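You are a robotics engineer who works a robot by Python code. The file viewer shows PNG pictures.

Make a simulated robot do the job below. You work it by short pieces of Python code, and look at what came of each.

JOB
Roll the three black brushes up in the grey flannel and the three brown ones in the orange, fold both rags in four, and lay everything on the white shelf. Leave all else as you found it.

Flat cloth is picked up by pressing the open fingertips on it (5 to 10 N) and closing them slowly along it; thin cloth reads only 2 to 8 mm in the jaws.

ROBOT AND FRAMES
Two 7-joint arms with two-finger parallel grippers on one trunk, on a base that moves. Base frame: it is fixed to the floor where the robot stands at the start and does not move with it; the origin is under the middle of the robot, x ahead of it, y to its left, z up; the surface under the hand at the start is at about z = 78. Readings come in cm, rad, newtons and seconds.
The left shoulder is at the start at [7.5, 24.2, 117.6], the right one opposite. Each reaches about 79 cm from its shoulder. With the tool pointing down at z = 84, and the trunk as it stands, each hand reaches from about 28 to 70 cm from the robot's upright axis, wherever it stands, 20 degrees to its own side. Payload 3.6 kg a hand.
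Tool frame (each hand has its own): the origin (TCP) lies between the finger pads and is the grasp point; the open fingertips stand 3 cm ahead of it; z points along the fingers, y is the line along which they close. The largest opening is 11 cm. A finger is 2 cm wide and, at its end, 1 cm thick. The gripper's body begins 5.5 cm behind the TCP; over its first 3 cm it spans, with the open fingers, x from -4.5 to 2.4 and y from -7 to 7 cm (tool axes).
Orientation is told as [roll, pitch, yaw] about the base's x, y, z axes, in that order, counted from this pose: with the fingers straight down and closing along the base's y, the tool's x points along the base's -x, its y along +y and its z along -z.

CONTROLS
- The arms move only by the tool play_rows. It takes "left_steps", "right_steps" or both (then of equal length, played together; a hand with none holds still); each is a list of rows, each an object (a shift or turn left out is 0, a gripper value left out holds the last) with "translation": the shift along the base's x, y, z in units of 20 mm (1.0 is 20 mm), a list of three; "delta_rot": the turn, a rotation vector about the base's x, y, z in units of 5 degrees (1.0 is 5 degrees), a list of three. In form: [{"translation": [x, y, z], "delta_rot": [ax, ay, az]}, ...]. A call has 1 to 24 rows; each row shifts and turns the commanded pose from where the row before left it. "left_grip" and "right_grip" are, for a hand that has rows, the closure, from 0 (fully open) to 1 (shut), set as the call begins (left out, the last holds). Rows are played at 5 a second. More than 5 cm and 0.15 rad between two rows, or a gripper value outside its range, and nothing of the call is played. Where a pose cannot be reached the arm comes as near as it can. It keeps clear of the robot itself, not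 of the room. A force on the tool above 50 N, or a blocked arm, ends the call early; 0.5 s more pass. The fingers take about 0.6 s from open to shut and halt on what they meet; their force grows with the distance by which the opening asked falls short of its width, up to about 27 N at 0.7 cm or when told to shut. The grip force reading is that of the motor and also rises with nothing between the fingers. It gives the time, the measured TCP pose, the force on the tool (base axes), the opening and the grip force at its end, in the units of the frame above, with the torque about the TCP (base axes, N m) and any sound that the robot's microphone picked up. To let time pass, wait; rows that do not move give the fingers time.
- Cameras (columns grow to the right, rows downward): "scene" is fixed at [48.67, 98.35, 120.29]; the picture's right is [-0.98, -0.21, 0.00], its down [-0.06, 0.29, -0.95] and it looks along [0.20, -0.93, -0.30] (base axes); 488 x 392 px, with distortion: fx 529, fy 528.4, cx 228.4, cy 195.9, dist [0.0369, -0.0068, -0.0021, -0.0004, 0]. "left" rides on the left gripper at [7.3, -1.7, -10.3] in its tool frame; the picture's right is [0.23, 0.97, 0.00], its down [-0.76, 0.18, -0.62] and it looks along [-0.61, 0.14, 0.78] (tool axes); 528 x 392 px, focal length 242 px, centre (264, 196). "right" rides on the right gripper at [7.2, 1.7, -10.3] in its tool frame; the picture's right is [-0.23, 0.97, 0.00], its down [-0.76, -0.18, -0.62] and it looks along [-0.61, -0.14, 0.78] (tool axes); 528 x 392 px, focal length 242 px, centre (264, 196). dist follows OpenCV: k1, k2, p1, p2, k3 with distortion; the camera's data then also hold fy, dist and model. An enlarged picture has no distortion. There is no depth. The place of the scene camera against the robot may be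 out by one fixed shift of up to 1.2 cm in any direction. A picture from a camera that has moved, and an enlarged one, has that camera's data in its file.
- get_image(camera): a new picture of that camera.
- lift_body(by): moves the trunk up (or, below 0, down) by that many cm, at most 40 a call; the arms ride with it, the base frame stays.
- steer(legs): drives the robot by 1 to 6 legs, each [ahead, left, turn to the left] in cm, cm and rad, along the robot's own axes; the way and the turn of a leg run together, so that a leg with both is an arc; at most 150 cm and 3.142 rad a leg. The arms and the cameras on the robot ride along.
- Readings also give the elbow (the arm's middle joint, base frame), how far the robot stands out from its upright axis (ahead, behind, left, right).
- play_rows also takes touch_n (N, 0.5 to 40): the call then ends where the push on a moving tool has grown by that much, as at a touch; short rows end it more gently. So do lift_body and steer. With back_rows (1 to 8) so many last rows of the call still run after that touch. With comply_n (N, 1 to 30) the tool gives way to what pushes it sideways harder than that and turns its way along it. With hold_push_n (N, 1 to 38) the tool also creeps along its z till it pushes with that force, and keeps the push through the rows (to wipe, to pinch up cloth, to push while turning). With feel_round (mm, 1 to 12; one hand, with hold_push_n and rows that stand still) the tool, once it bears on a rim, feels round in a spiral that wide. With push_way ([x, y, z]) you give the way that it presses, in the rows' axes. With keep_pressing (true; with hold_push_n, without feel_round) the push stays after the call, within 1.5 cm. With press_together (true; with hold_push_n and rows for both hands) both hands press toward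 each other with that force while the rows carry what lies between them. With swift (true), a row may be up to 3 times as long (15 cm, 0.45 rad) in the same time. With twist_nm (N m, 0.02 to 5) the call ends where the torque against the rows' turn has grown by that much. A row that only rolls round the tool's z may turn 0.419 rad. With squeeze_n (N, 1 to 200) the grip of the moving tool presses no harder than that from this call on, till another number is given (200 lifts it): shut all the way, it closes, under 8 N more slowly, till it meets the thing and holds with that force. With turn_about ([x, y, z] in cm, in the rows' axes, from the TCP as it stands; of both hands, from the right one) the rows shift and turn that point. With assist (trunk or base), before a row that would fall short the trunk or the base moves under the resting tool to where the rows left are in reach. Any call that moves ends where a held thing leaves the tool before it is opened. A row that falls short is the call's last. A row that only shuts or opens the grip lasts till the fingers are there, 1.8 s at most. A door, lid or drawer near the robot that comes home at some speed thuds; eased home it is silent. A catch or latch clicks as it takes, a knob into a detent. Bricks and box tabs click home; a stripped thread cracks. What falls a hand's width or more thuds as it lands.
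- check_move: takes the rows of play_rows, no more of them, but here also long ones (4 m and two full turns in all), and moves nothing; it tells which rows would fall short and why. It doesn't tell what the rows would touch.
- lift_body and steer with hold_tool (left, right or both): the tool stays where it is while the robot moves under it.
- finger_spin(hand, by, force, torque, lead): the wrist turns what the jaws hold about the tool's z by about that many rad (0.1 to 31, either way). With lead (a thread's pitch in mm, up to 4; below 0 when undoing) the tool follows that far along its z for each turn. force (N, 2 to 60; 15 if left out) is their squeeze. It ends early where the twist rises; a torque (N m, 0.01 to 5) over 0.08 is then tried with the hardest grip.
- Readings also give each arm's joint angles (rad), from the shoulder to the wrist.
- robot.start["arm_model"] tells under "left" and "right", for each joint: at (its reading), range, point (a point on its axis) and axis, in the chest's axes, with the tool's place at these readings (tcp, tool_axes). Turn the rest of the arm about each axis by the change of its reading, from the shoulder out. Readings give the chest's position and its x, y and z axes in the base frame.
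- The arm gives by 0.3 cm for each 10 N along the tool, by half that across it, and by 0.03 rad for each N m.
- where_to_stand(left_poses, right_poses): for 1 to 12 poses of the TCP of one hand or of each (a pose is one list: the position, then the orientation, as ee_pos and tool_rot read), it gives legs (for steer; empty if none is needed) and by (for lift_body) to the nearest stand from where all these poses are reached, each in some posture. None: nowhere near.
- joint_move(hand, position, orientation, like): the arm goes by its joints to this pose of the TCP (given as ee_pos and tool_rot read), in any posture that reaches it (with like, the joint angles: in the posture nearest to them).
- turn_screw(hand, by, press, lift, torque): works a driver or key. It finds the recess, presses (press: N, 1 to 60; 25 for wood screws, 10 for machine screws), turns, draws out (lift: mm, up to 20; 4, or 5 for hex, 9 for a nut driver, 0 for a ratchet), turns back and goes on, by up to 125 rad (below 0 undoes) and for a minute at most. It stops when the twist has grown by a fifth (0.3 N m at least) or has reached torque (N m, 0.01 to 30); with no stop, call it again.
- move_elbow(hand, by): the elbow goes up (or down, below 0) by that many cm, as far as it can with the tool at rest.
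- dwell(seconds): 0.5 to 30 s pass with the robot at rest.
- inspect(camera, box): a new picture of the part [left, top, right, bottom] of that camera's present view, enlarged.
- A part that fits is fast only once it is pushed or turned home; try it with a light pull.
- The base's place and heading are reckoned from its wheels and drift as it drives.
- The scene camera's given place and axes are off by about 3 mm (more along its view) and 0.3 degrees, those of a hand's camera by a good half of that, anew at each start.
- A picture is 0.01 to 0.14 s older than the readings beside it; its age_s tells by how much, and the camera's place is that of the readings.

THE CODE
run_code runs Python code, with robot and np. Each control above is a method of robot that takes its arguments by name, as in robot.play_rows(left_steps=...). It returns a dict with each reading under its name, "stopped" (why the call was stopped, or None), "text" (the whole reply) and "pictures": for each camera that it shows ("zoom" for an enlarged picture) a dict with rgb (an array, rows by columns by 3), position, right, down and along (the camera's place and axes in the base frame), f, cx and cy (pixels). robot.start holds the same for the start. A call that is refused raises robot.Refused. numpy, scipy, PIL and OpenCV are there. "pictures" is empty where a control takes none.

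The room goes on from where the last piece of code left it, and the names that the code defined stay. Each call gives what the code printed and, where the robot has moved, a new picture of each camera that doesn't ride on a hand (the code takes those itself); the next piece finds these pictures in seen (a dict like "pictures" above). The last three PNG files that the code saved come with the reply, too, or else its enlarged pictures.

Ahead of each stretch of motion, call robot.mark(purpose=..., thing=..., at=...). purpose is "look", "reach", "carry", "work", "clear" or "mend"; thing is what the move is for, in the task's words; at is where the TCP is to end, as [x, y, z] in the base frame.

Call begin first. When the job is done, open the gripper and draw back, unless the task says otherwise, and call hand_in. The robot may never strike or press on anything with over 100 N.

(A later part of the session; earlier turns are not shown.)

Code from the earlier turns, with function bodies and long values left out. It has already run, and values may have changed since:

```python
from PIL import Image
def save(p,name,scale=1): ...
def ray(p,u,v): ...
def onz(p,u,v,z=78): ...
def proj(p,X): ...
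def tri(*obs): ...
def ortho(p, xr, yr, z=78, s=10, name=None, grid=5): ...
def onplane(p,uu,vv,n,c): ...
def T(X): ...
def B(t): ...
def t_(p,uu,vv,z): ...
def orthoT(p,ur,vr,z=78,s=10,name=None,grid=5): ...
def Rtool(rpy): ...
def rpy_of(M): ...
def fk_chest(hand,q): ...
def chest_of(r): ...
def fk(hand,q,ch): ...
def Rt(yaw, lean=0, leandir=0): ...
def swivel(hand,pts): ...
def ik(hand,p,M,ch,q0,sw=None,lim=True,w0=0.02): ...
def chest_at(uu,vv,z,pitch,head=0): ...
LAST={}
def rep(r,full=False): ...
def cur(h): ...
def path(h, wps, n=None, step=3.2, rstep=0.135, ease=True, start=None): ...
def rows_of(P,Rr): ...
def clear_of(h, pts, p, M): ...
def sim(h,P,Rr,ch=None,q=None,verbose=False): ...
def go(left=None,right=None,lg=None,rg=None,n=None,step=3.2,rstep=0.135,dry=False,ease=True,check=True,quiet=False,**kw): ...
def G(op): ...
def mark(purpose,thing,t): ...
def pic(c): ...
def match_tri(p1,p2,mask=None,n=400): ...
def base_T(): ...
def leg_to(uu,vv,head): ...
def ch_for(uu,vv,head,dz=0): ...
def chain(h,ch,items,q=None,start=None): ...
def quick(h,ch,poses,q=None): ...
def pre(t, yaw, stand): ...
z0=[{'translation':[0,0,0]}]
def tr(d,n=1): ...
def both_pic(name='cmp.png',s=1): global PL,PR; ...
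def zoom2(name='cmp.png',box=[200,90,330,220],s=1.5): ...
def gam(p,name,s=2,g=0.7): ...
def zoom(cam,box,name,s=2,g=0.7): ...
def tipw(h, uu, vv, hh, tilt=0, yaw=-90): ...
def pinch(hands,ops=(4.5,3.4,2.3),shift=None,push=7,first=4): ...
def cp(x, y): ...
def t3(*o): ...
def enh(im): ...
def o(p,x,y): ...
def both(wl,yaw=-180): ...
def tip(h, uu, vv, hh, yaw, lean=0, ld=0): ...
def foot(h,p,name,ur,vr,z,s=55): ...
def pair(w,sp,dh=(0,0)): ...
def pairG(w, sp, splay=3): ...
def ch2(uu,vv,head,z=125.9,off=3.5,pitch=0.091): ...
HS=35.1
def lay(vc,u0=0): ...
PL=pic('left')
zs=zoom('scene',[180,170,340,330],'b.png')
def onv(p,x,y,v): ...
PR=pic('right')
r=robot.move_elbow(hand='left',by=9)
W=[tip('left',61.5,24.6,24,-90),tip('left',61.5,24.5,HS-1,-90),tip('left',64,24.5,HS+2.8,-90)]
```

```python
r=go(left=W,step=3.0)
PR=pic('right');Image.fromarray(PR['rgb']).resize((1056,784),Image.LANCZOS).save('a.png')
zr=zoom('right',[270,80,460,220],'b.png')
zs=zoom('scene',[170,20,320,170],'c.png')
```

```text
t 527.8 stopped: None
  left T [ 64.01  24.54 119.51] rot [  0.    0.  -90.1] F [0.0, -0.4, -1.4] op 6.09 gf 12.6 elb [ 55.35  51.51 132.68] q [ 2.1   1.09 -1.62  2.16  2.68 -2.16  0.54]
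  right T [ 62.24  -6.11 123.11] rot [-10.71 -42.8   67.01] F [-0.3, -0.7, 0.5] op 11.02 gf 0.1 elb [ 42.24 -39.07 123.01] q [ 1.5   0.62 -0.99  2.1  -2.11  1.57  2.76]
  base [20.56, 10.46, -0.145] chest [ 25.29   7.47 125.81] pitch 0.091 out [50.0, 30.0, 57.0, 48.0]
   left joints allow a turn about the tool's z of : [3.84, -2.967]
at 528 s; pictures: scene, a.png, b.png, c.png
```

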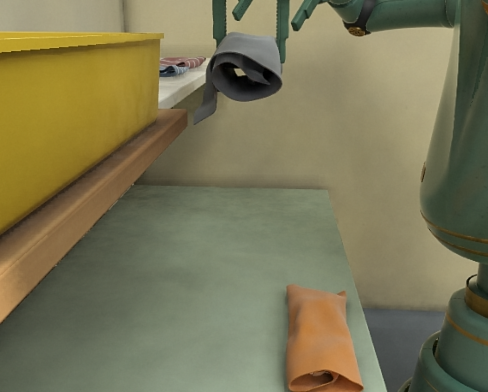

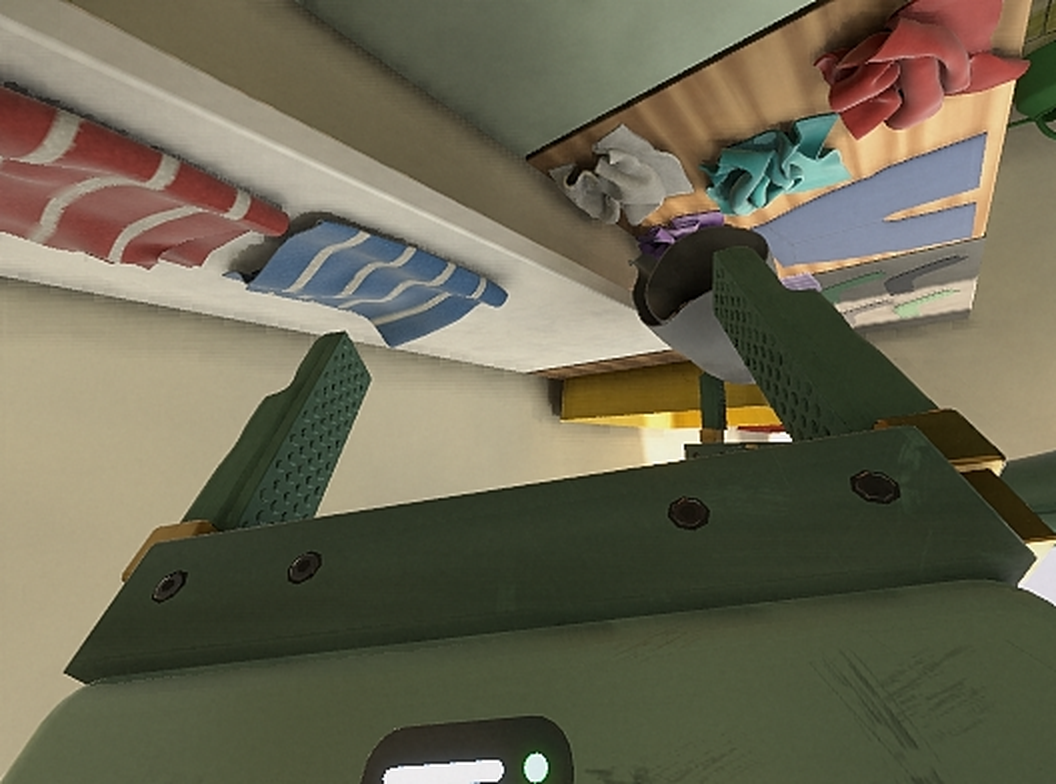

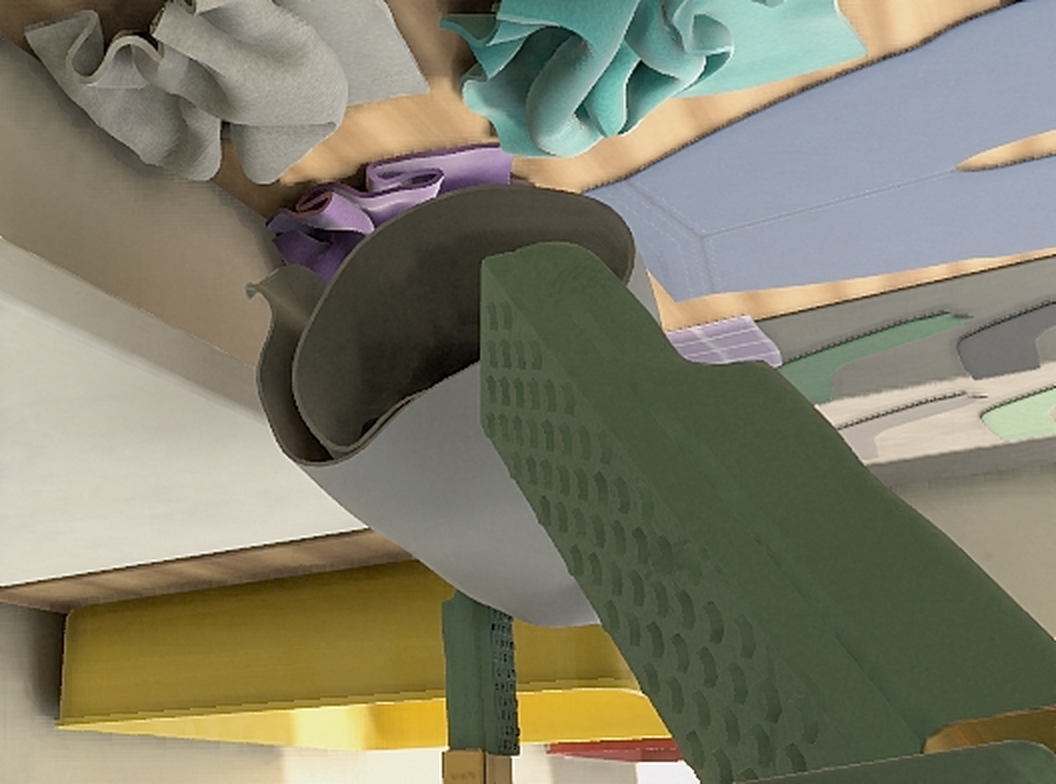

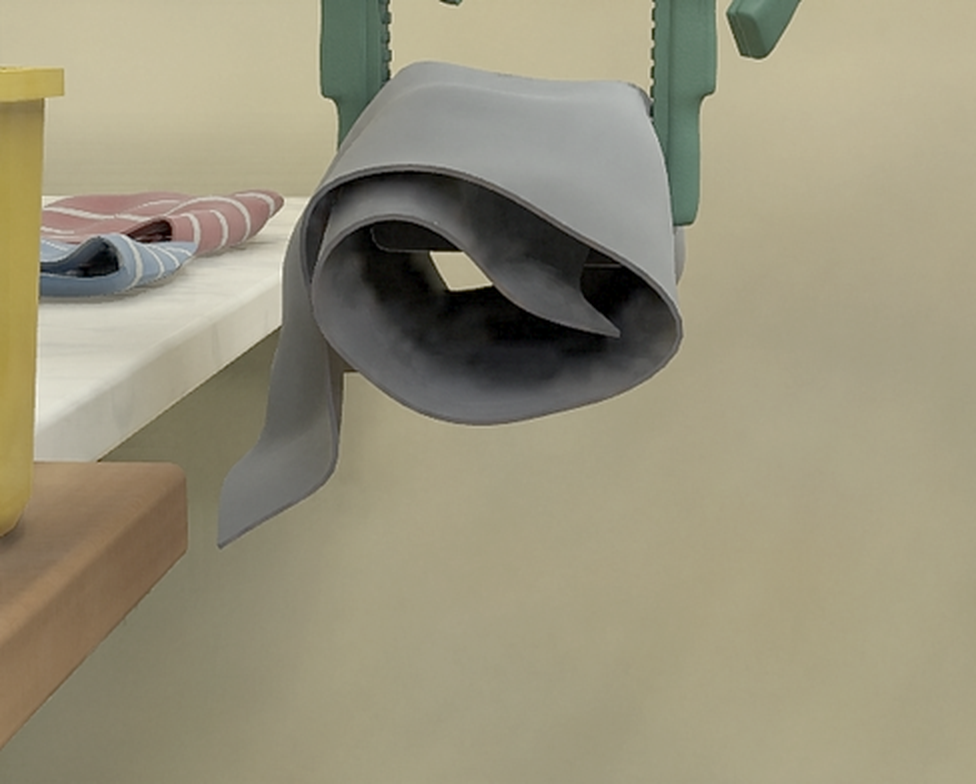

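```python
for nm,a,vv in (('tail right corner',(252,290),11.8),('loop bottom',(480,186),11.8),('far side',(258,370),11.8),('top',(320,462),11.8),('near side',(634,250),11.8)):
    print(nm,onv(zr,*a,vv))
for nm,a,vv in (('near tip',(683,224),25.5),('loop bottom',(470,425),37.2),('tail tip',(219,547),37.2),('tail bend',(330,480),37.2),('brush bottom',(400,249),34),('white top',(36,432),28)):
    print(nm,onv(zs,*a,vv))
print(t3(o(zs,356,371),o(zr,252,290)))
```

```text
tail right corner [ 68.   11.8 113.1]
loop bottom [ 62.7  11.8 112.4]
far side [ 68.   11.8 115.1]
top [ 66.6  11.8 117.5]
near side [ 59.9  11.8 114.6]
near tip [ 59.8  25.5 116.3]
loop bottom [ 63.9  37.2 113.2]
tail tip [ 68.9  37.2 110.7]
tail bend [ 66.7  37.2 112. ]
brush bottom [ 65.6  34.  116.3]
white top [ 74.7  28.  111.7]
(array([ 69.  ,  14.18, 111.85]), [0.3, 0.3])
at 528 s; pictures: none, as the robot has not moved
```

```python
W=[tip('left',67,24.5,HS+1.7,-90),tip('left',72,24.5,HS+1.3,-90),tip('left',82,24.5,HS+1.2,-90),tip('left',87.5,24.5,HS+1.05,-90)]
r=go(left=W,step=1.8)
PR=pic('right');PL=pic('left')
zr=zoom('right',[170,110,330,230],'b.png')
Image.fromarray(PL['rgb']).resize((1056,784),Image.LANCZOS).save('a.png')
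```

```text
t 531.6 stopped: None
  left T [ 87.42  24.53 117.68] rot [  0.    -0.11 -90.15] F [-0.8, -0.5, -0.3] op 6.05 gf 13.7 elb [ 63.19  39.11 130.51] q [ 1.84  0.64 -1.51  1.02  2.4  -2.24 -0.13]
  right T [ 62.24  -6.12 123.12] rot [-10.71 -42.8   67.01] F [-0.1, -0.7, 0.5] op 11.02 gf 0.1 elb [ 42.25 -39.09 123.1 ] q [ 1.5   0.62 -0.99  2.1  -2.11  1.57  2.76]
  base [20.56, 10.46, -0.145] chest [ 25.29   7.45 125.81] pitch 0.091 out [65.0, 30.0, 47.0, 48.0]
   left joints allow a turn about the tool's z of : [3.316, -3.491]
at 532 s; pictures: scene, b.png, a.png
```

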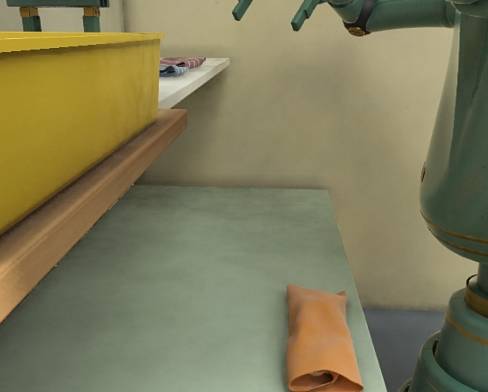

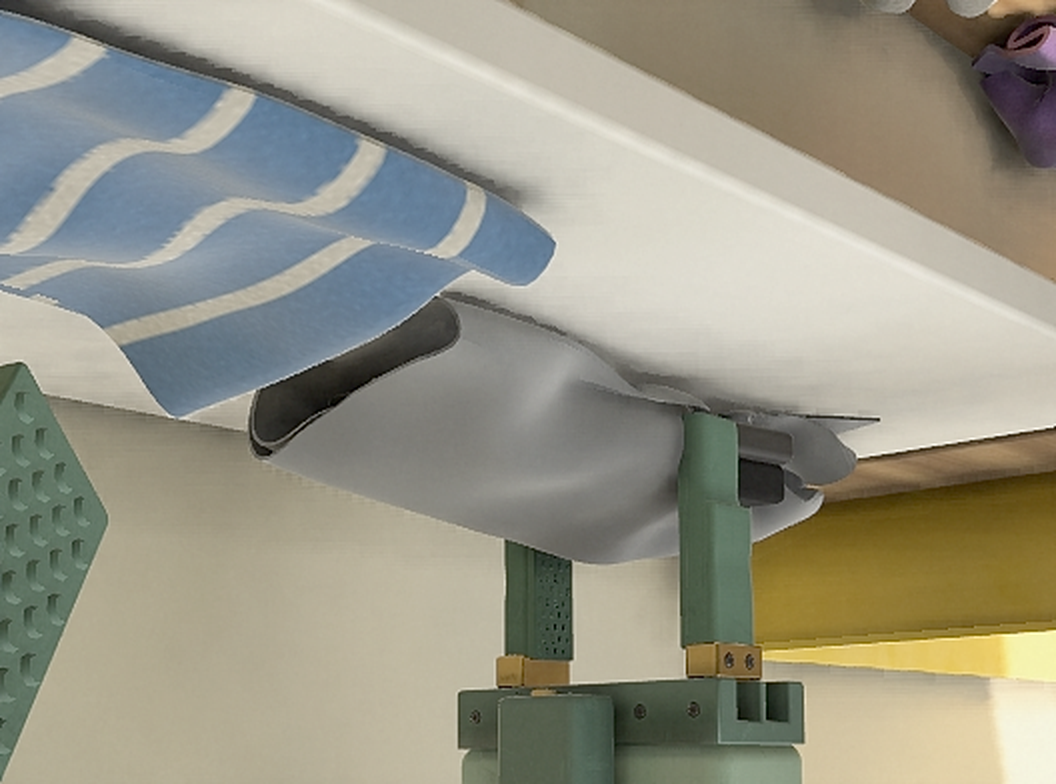

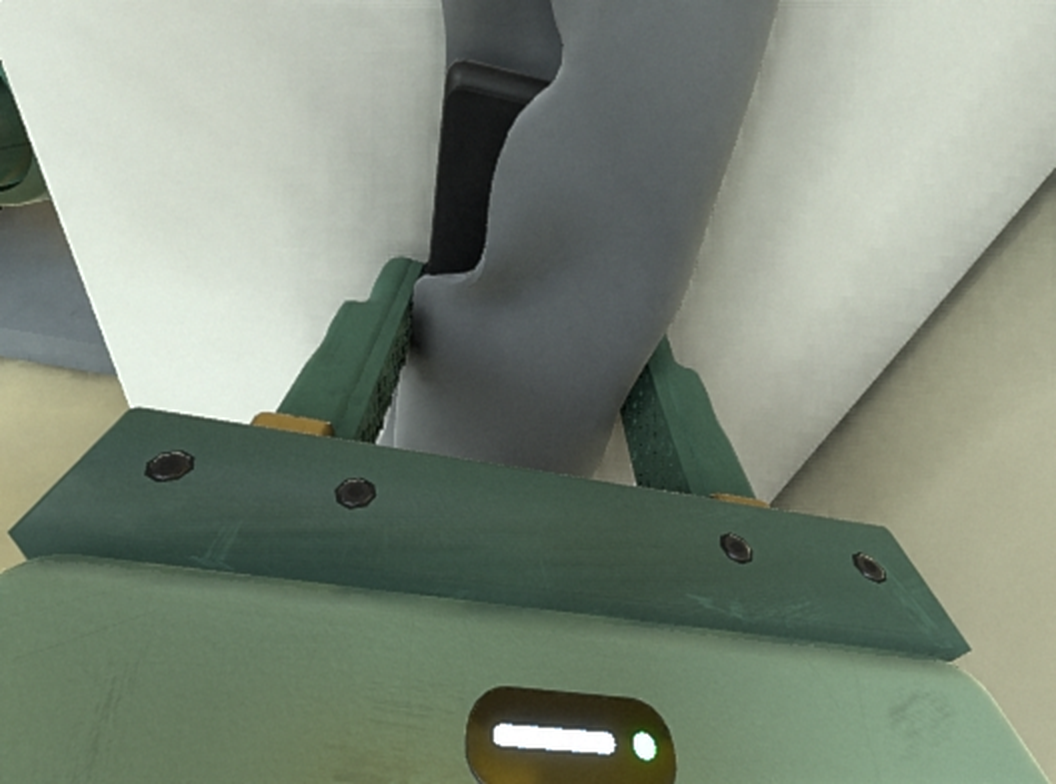

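```python
zl=zoom('left',[170,0,390,165],'a.png',g=0.55)
zr=zoom('right',[255,155,315,200],'b.png',g=0.6)
orthoT(PL,(78,98),(14,38),115.5,36,'c.png',1)
```

```text
at 532 s; pictures: a.png, b.png, c.png
```

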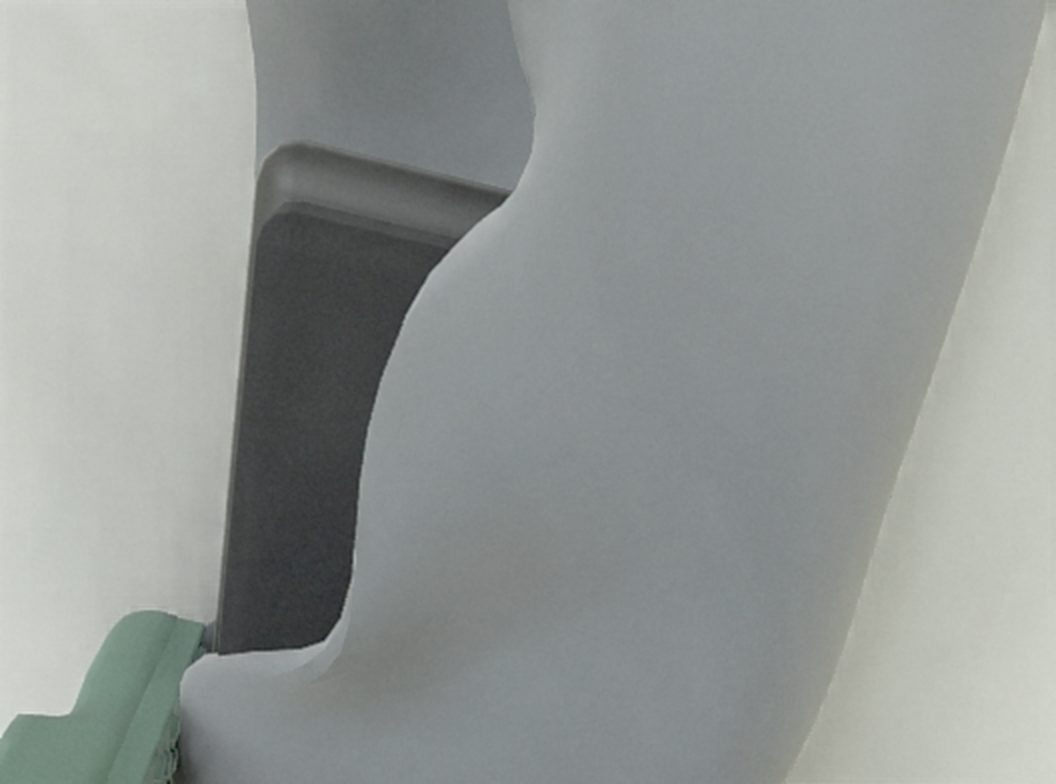

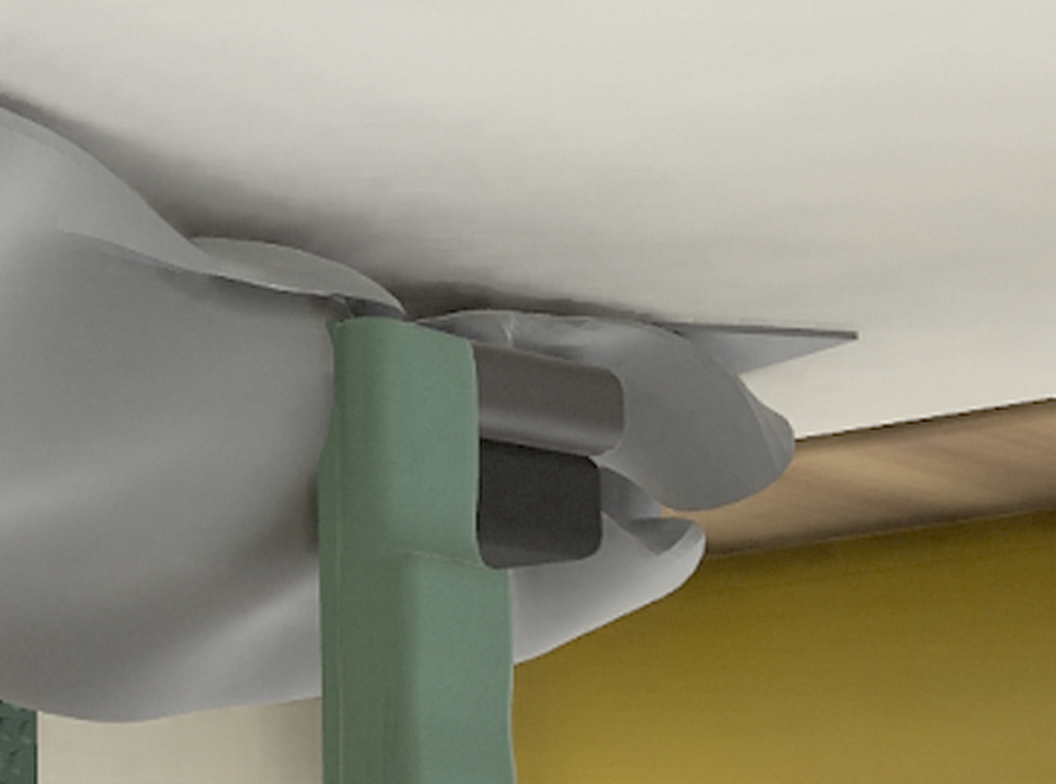

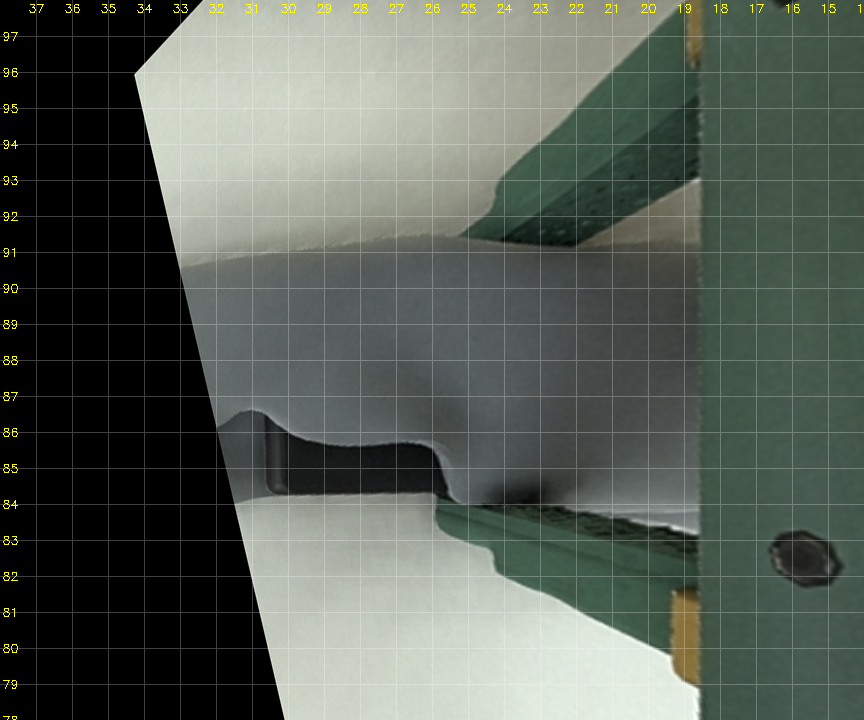

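```python
r=robot.play_rows(left_steps=tr([1.0,0,-0.3],1)+tr([0.2,0,-0.9],3),touch_n=3.5);LAST['r']=r;rep(r)
mark('clear','grey flannel roll',tip('left',87,27,HS+6,-90)[0])
r=robot.play_rows(left_steps=tr([0,0,0.1],1)+z0,left_grip=G(8.6));LAST['r']=r;rep(r)
PR=pic('right');PL=pic('left')
zr=zoom('right',[200,130,320,220],'b.png')
Image.fromarray(PL['rgb']).resize((1056,784),Image.LANCZOS).save('a.png')
Image.fromarray(robot.start['pictures']['scene']['rgb']).resize((1464,1176),Image.LANCZOS).save('c.png')
```

```text
t 533.0 stopped: stopped in row 4 (left hand): the force on the tool changed by as much as was asked; the commanded pose now lies on the row's line, as far along as the tool got
  left T [ 88.49  24.49 117.24] rot [ -0.11  -0.11 -90.1 ] F [-0.4, 0.3, 1.8] op 6.05 gf 13.5 elb [ 63.54  37.85 130.22] q [ 1.82  0.6  -1.49  0.93  2.37 -2.23 -0.18]
  right T [ 62.21  -6.13 123.11] rot [-10.71 -42.8   67.01] F [0.0, -0.7, 0.4] op 11.02 gf 0.0 elb [ 42.24 -39.05 123.01] q [ 1.5   0.62 -0.99  2.1  -2.11  1.57  2.76]
  base [20.56, 10.46, -0.145] chest [ 25.26   7.45 125.81] pitch 0.091 out [66.0, 30.0, 46.0, 48.0]
   left joints allow a turn about the tool's z of : [3.142, -3.491]
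   stopped in row 4 (left hand) : the force on the tool changed by as much as was asked; the commanded pose now lies on the row's line, as far along as the tool got
t 533.8 stopped: None
  left T [ 88.45  24.47 117.26] rot [ -0.11  -0.11 -90.1 ] F [-0.1, -0.2, -0.3] op 8.53 gf 0.0 elb [ 63.55  37.96 130.21] q [ 1.82  0.6  -1.49  0.93  2.38 -2.23 -0.18]
  right T [ 62.25  -6.13 123.12] rot [-10.71 -42.8   67.01] F [0.1, -0.7, 0.7] op 11.02 gf 0.1 elb [ 42.25 -39.07 123.09] q [ 1.5   0.62 -0.99  2.1  -2.11  1.57  2.76]
  base [20.56, 10.46, -0.145] chest [ 25.3    7.45 125.81] pitch 0.091 out [66.0, 30.0, 46.0, 48.0]
   left joints allow a turn about the tool's z of : [3.142, -3.491]
at 534 s; pictures: scene, b.png, a.png, c.png
```

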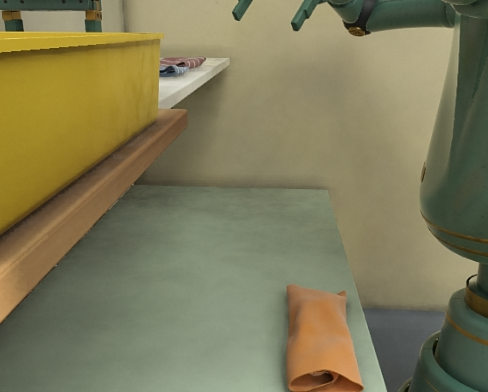

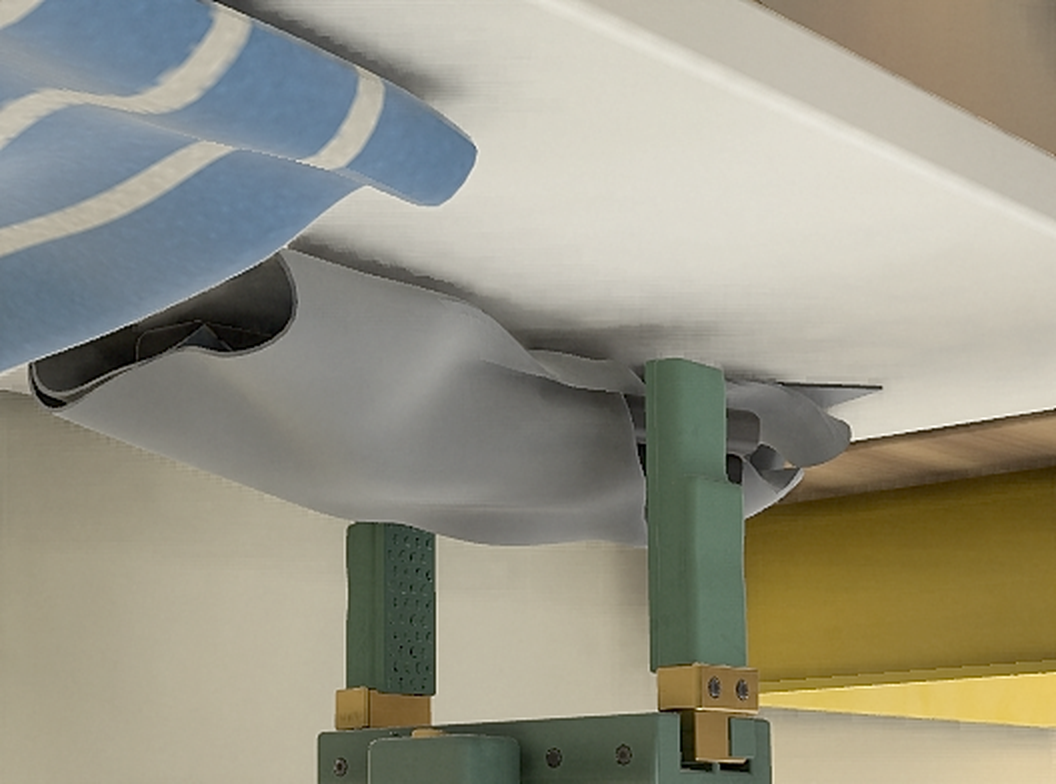

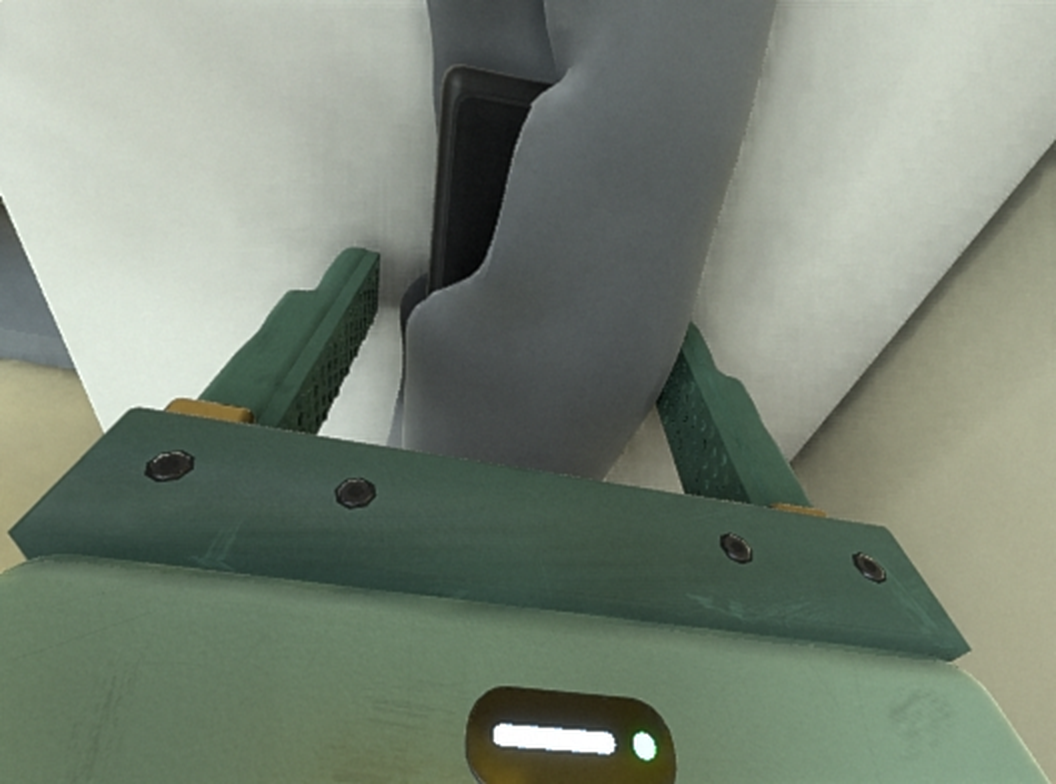

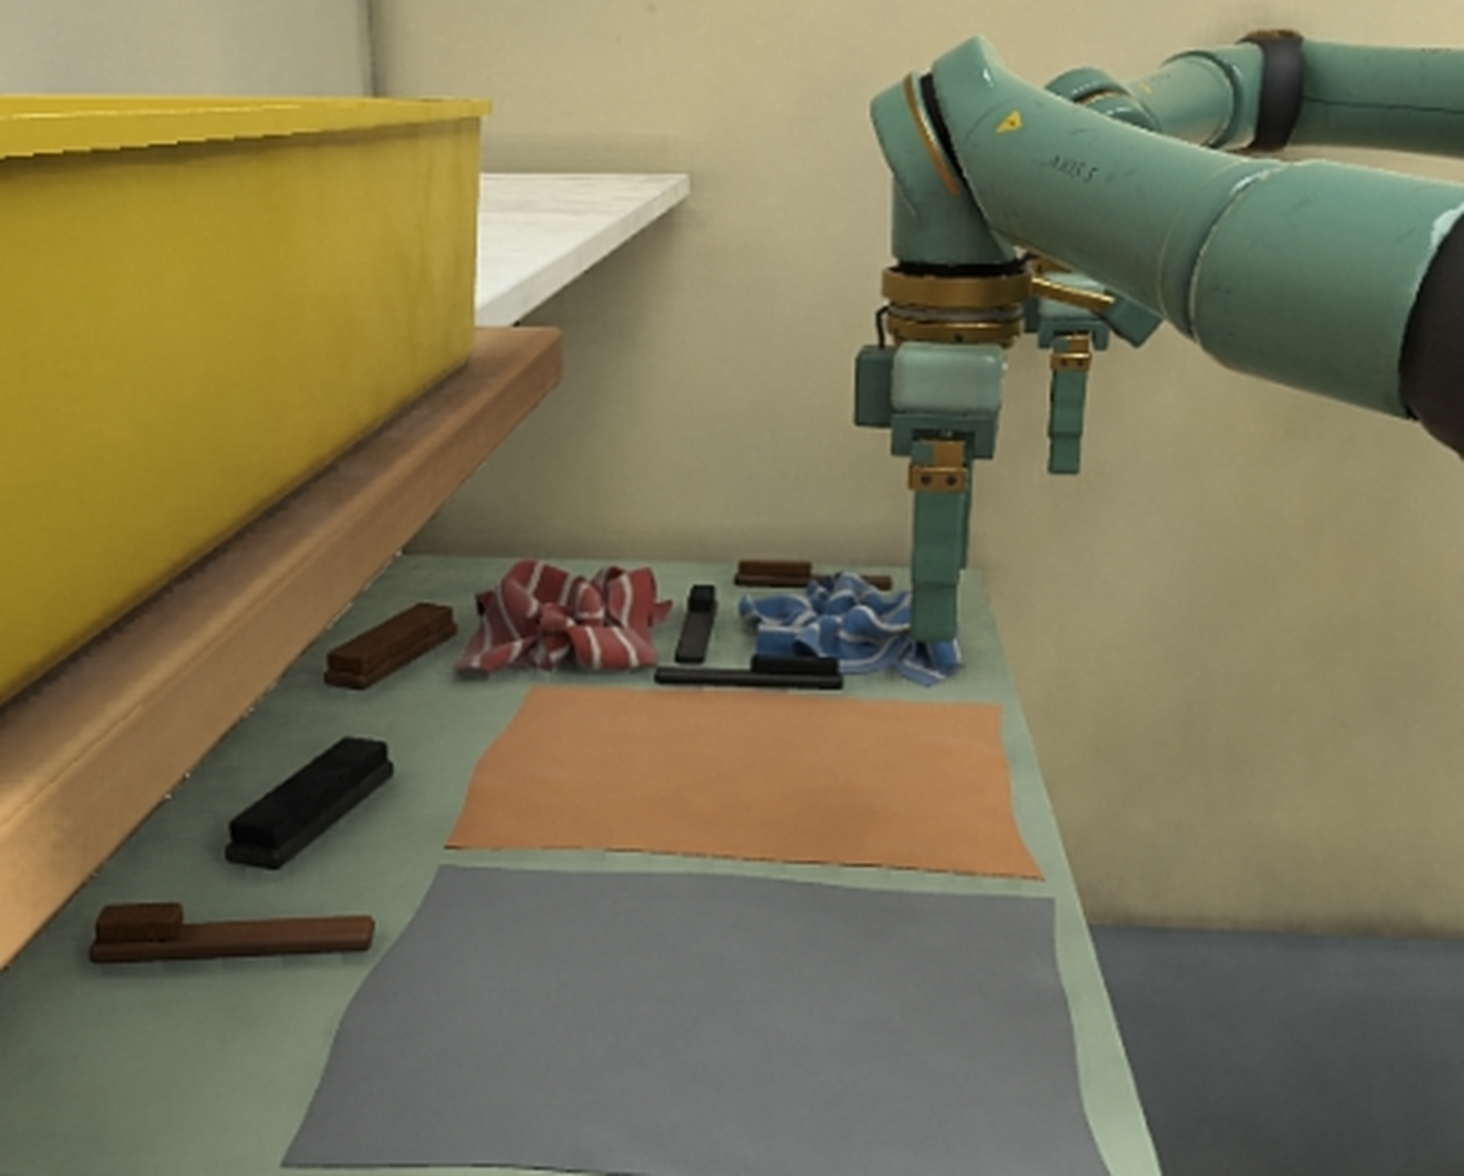

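```python
W=[tip('left',88.5,24.6,HS+4.8,-90),tip('left',86.5,27,HS+7,-55,5,0),tip('left',85,30,HS+7,0,10,0)]
mark('mend','grey flannel roll',W[-1][0])
go(left=W,dry=2)
```

```text
rows 15
[ 88.45  24.47 117.26] [ 1.82  0.6  -1.49  0.93  2.38 -2.23 -0.18] elb [ 63.56  37.91 130.19] sw 85 e 0.00 shelf 6.0 wall 74.5
[ 88.48  24.49 119.1 ] [ 1.86  0.58 -1.5   0.89  2.42 -2.28 -0.16] elb [ 63.51  37.41 131.21] sw 85 e 0.00 shelf 7.2 wall 74.5
[ 88.5   24.61 121.53] [ 1.91  0.56 -1.52  0.84  2.47 -2.34 -0.14] elb [ 63.39  36.7  132.59] sw 85 e 0.00 shelf 8.9 wall 74.6
[ 88.29  24.91 122.32] [ 1.93  0.58 -1.54  0.87  2.48 -2.32 -0.02] elb [ 63.08  37.43 133.15] sw 86 e 0.00 shelf 9.5 wall 75.0
[ 87.79  25.41 122.92] [ 1.96  0.62 -1.57  0.94  2.49 -2.29  0.12] elb [ 62.64  38.64 133.63] sw 87 e 0.00 shelf 10.1 wall 75.3
[ 87.18  26.   123.34] [ 1.99  0.66 -1.6   1.01  2.49 -2.26  0.25] elb [ 62.1   39.98 134.03] sw 88 e 0.00 shelf 8.0 wall 75.4
[ 86.59  26.59 123.58] [ 2.01  0.7  -1.63  1.08  2.49 -2.23  0.38] elb [ 61.56  41.21 134.35] sw 89 e 0.00 shelf 8.5 wall 75.5
[ 86.18  27.08 123.64] [ 2.04  0.73 -1.66  1.13  2.48 -2.2   0.5 ] elb [ 61.09  42.16 134.58] sw 90 e 0.00 shelf 9.0 wall 75.6
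[ 85.87  27.51 123.64] [ 2.05  0.76 -1.69  1.17  2.47 -2.17  0.62] elb [ 60.69  42.94 134.75] sw 91 e 0.00 shelf 9.3 wall 75.7
[ 85.58  27.93 123.64] [ 2.07  0.78 -1.71  1.2   2.46 -2.14  0.73] elb [ 60.27  43.67 134.93] sw 92 e 0.00 shelf 9.7 wall 75.9
[ 85.31  28.34 123.64] [ 2.09  0.81 -1.74  1.24  2.45 -2.11  0.85] elb [ 59.87  44.33 135.11] sw 92 e 0.00 shelf 10.0 wall 76.1
[ 85.06  28.73 123.63] [ 2.11  0.83 -1.76  1.27  2.45 -2.08  0.96] elb [ 59.47  44.94 135.28] sw 93 e 0.00 shelf 10.4 wall 76.3
[ 84.84  29.12 123.63] [ 2.13  0.84 -1.79  1.3   2.44 -2.06  1.08] elb [ 59.09  45.47 135.47] sw 94 e 0.00 shelf 10.8 wall 76.6
[ 84.67  29.48 123.62] [ 2.15  0.86 -1.81  1.32  2.43 -2.03  1.2 ] elb [ 58.74  45.94 135.65] sw 94 e 0.00 shelf 11.1 wall 76.9
[ 84.53  29.83 123.61] [ 2.17  0.87 -1.84  1.34  2.41 -2.01  1.31] elb [ 58.41  46.33 135.84] sw 95 e 0.00 shelf 6.7 wall 77.3
[ 84.48  30.   123.6 ] [ 2.18  0.88 -1.85  1.35  2.41 -2.    1.37] elb [ 58.26  46.5  135.94] sw 95 e 0.00 shelf 6.7 wall 77.5
left sim: err 0.00 shelf 6.0 wall 74.5 end q [ 2.18  0.88 -1.85  1.35  2.41 -2.    1.37] elb [ 58.26  46.5  135.94] sw 95
check: every row is in reach
at 534 s; pictures: scene
```

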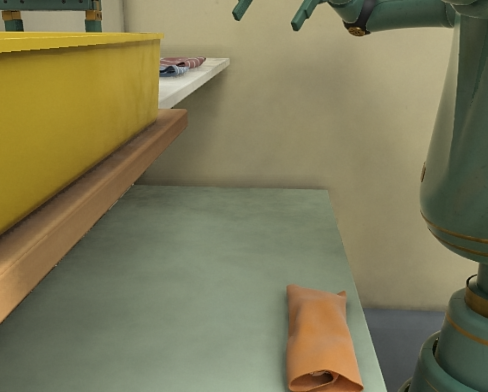

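```python
r=go(left=W,n=13)
PL=pic('left');PR=pic('right')
zl=zoom('left',[130,40,420,230],'a.png',g=0.55)
zr=zoom('right',[200,130,320,220],'b.png')
orthoT(PL,(78,98),(8,42),114.8,32,'c.png',2)
```

```text
t 536.9 stopped: None
  left T [ 84.56  29.99 123.59] rot [-0.23 -9.68  0.14] F [-0.4, 0.1, -0.5] op 8.53 gf 0.1 elb [ 58.39  46.44 135.69] q [ 2.17  0.88 -1.83  1.34  2.41 -2.02  1.38]
  right T [ 62.26  -6.14 123.1 ] rot [-10.71 -42.8   67.01] F [-0.3, -1.0, 0.4] op 11.02 gf 0.0 elb [ 42.25 -39.07 123.01] q [ 1.5   0.62 -0.99  2.1  -2.11  1.57  2.76]
  base [20.56, 10.46, -0.145] chest [ 25.31   7.44 125.81] pitch 0.092 out [58.0, 30.0, 53.0, 48.0]
   left joints allow a turn about the tool's z of : [4.887, -1.92]
at 537 s; pictures: scene, a.png, b.png, c.png
```

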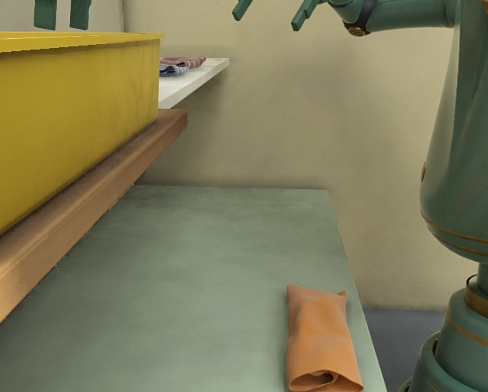

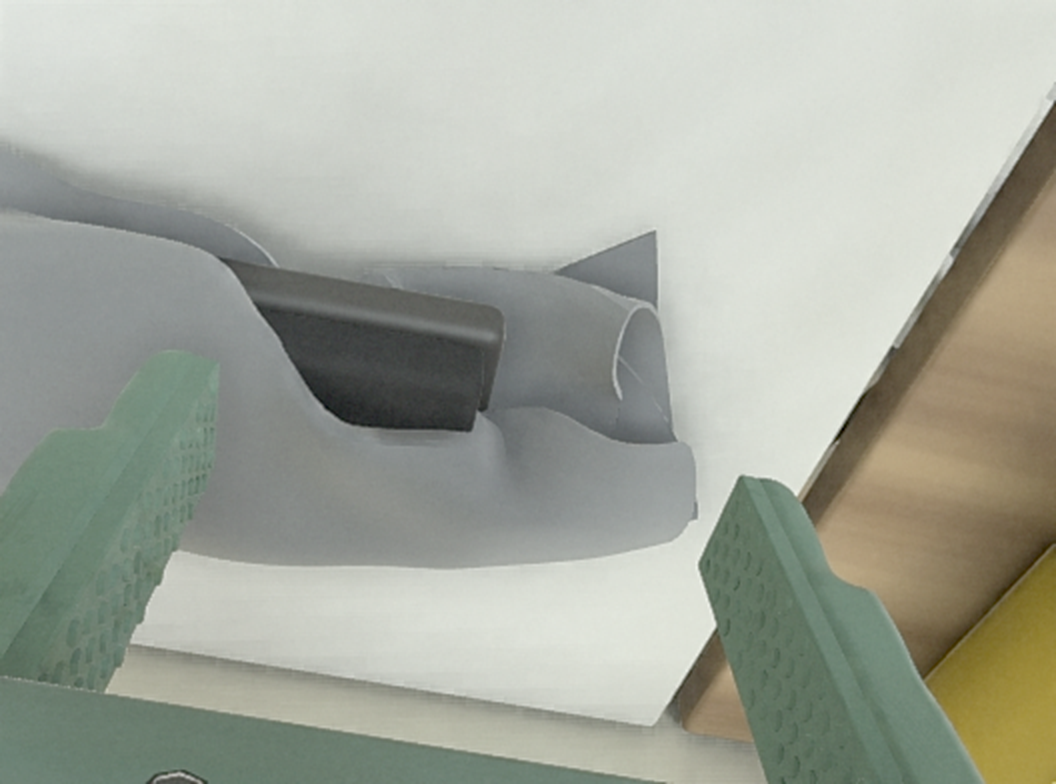

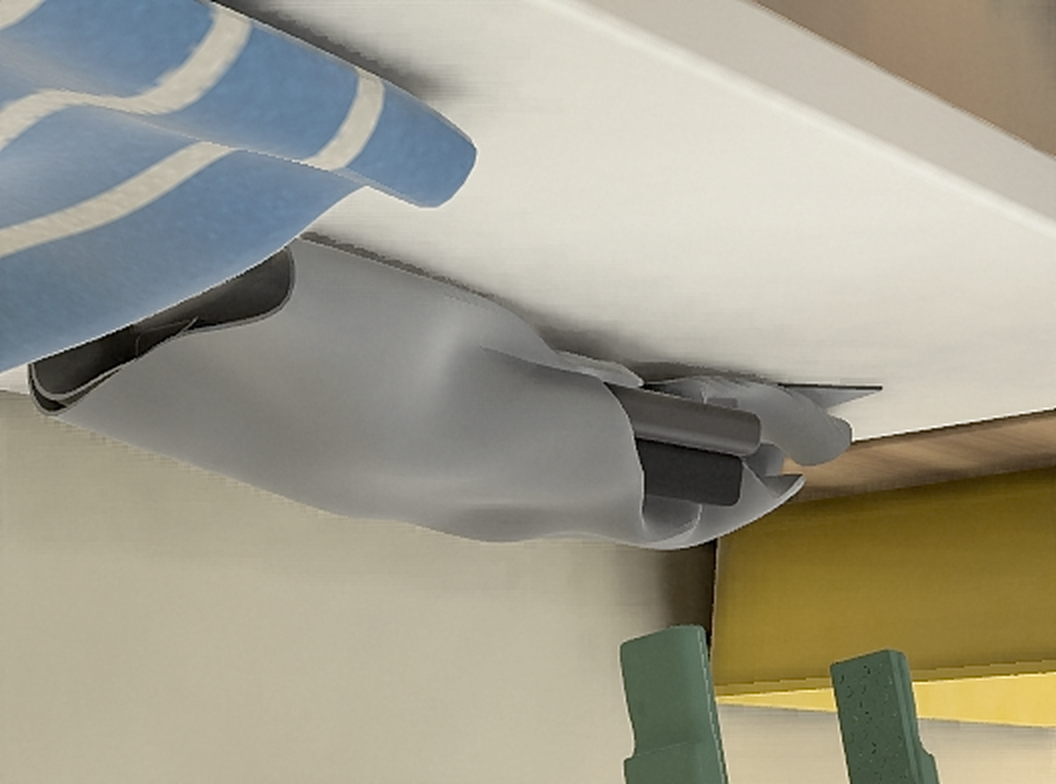

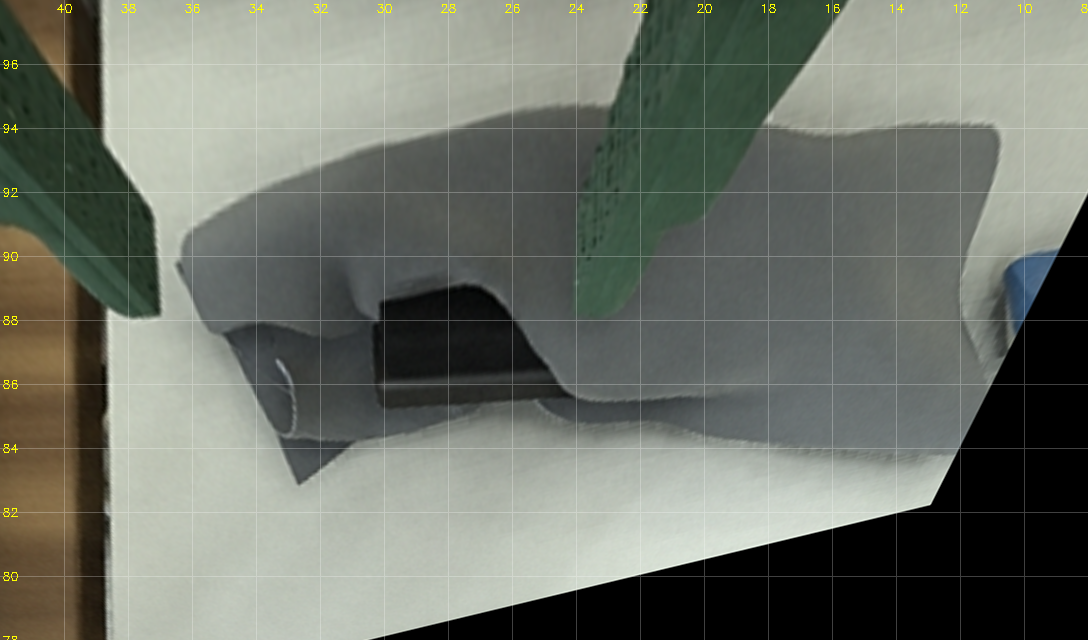

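```python
for nm,a,b in (('back bottom corner',(499,309),(756,414)),('back top corner',(497,345),(757,450)),('bristle top',(478,392),(738,503)),('tail corner',(656,231),(882,387)),('lower bulge hem',(640,307),(850,430)),('upper bulge hem',(678,443),(804,476))):
    print(nm,t3(o(zl,*a),o(zr,*b)))
S0=robot.start['pictures']['scene']
print([np.round(T(onz(S0,x/3,y/3,78)),1) for x,y in ((226,858),(277,868),(393,773))])
print([np.round(T(onz(S0,x/3,y/3,78)),1) for x,y in ((657,686),(843,688),(92,962),(374,948))])
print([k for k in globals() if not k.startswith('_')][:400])
zl2=zoom('left',[215,90,335,190],'a.png',g=0.5)
```

```text
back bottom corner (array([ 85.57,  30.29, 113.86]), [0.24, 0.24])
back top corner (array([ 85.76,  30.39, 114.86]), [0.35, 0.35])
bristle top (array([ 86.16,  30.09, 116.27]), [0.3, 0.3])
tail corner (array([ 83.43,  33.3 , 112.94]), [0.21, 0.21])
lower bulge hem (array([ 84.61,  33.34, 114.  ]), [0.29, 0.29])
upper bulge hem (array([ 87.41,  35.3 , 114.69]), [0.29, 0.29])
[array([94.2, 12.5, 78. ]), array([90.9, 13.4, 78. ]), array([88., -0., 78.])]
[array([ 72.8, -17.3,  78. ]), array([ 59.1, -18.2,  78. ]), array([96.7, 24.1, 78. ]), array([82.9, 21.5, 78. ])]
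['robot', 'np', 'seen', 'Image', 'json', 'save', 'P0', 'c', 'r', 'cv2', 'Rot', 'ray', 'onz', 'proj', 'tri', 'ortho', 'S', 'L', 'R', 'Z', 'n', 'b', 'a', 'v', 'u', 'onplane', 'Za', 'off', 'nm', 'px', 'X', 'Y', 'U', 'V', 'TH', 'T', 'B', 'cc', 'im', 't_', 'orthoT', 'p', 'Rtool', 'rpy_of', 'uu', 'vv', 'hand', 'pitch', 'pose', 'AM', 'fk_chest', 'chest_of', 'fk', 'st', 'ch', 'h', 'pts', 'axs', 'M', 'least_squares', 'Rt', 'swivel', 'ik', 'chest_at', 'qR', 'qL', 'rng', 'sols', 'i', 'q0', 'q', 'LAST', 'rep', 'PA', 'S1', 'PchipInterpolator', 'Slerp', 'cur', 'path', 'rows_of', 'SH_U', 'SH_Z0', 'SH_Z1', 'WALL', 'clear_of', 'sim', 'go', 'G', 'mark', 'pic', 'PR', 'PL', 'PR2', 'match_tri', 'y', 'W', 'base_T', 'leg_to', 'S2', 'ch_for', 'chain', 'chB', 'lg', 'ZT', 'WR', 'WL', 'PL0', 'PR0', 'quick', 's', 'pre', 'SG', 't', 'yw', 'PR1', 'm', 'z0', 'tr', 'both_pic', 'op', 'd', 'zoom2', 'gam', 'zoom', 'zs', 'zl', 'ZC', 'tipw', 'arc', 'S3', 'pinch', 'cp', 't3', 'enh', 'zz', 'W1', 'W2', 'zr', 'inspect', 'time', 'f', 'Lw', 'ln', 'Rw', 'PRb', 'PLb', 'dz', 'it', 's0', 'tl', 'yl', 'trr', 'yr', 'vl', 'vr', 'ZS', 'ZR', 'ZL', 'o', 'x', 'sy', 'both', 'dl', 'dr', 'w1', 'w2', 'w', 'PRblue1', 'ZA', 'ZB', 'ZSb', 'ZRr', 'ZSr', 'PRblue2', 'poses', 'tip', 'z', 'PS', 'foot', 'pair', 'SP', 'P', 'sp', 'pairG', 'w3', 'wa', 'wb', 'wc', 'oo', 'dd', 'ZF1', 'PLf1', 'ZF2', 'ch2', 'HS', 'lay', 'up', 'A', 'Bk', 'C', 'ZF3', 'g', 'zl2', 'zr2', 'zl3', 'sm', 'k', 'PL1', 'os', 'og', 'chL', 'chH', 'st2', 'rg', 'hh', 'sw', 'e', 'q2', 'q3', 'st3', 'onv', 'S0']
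at 537 s; pictures: a.png
```

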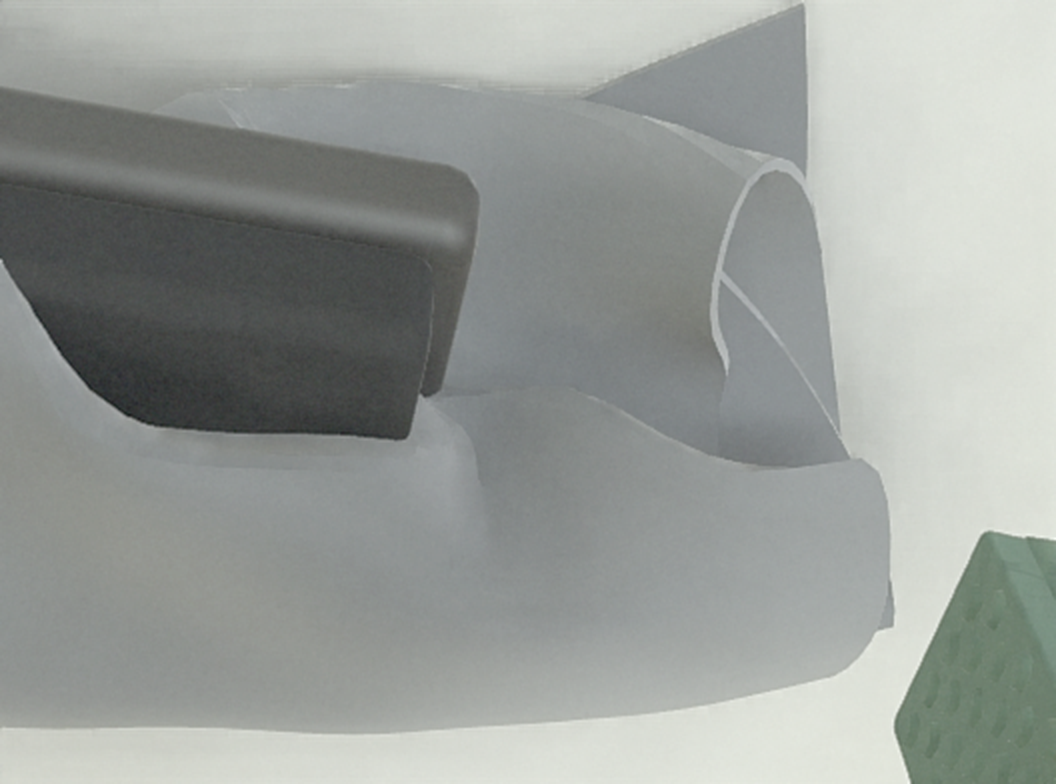

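```python
print(T(onz(zl2,432/2,393/2,114.86)),T(onz(zl2,408/2,438/2,116.3)),T(onz(zl2,570/2,388/2,115.5)),T(onz(zl2,715/2,310/2,114.6)))
W=[tip('left',85.9,31.8,HS+4.2,-5,13,-85),tip('left',86.0,31.75,HS+1.7,-6,15,-96)]
mark('mend','black brush in the grey flannel',W[-1][0])
go(left=W,dry=True)
r=go(left=W,lg=1.0,n=7,squeeze_n=200)
PL=pic('left');PR=pic('right')
zl=zoom('left',[150,60,390,230],'a.png',g=0.55)
zr=zoom('right',[240,150,320,210],'b.png')
```

```text
[ 87.9   30.35 114.86] [ 87.51  30.07 116.3 ] [ 87.02  31.68 115.5 ] [ 86.27  33.08 114.6 ]
rows 4
left sim: err 0.00 shelf -0.2 wall 77.5 end q [ 1.97  0.9  -1.74  1.07  2.62 -2.01  1.02] elb [ 59.57  46.57 131.73] sw 92
check: every row is in reach
t 538.6 stopped: None
  left T [ 86.1   32.56 118.29] rot [-14.61  -0.11  -6.27] F [-0.4, -0.3, 0.0] op 0.0 gf 19.6 elb [ 59.52  46.59 131.81] q [ 1.97  0.9  -1.73  1.07  2.61 -2.02  1.02]
  right T [ 62.28  -6.14 123.1 ] rot [-10.71 -42.8   67.01] F [-0.1, -0.9, 0.4] op 11.02 gf 0.0 elb [ 42.27 -39.08 123.1 ] q [ 1.5   0.62 -0.99  2.1  -2.11  1.57  2.76]
  base [20.56, 10.46, -0.145] chest [ 25.32   7.44 125.81] pitch 0.092 out [60.0, 30.0, 54.0, 48.0]
   left joints allow a turn about the tool's z of : [4.538, -2.094]
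at 539 s; pictures: scene, a.png, b.png
```

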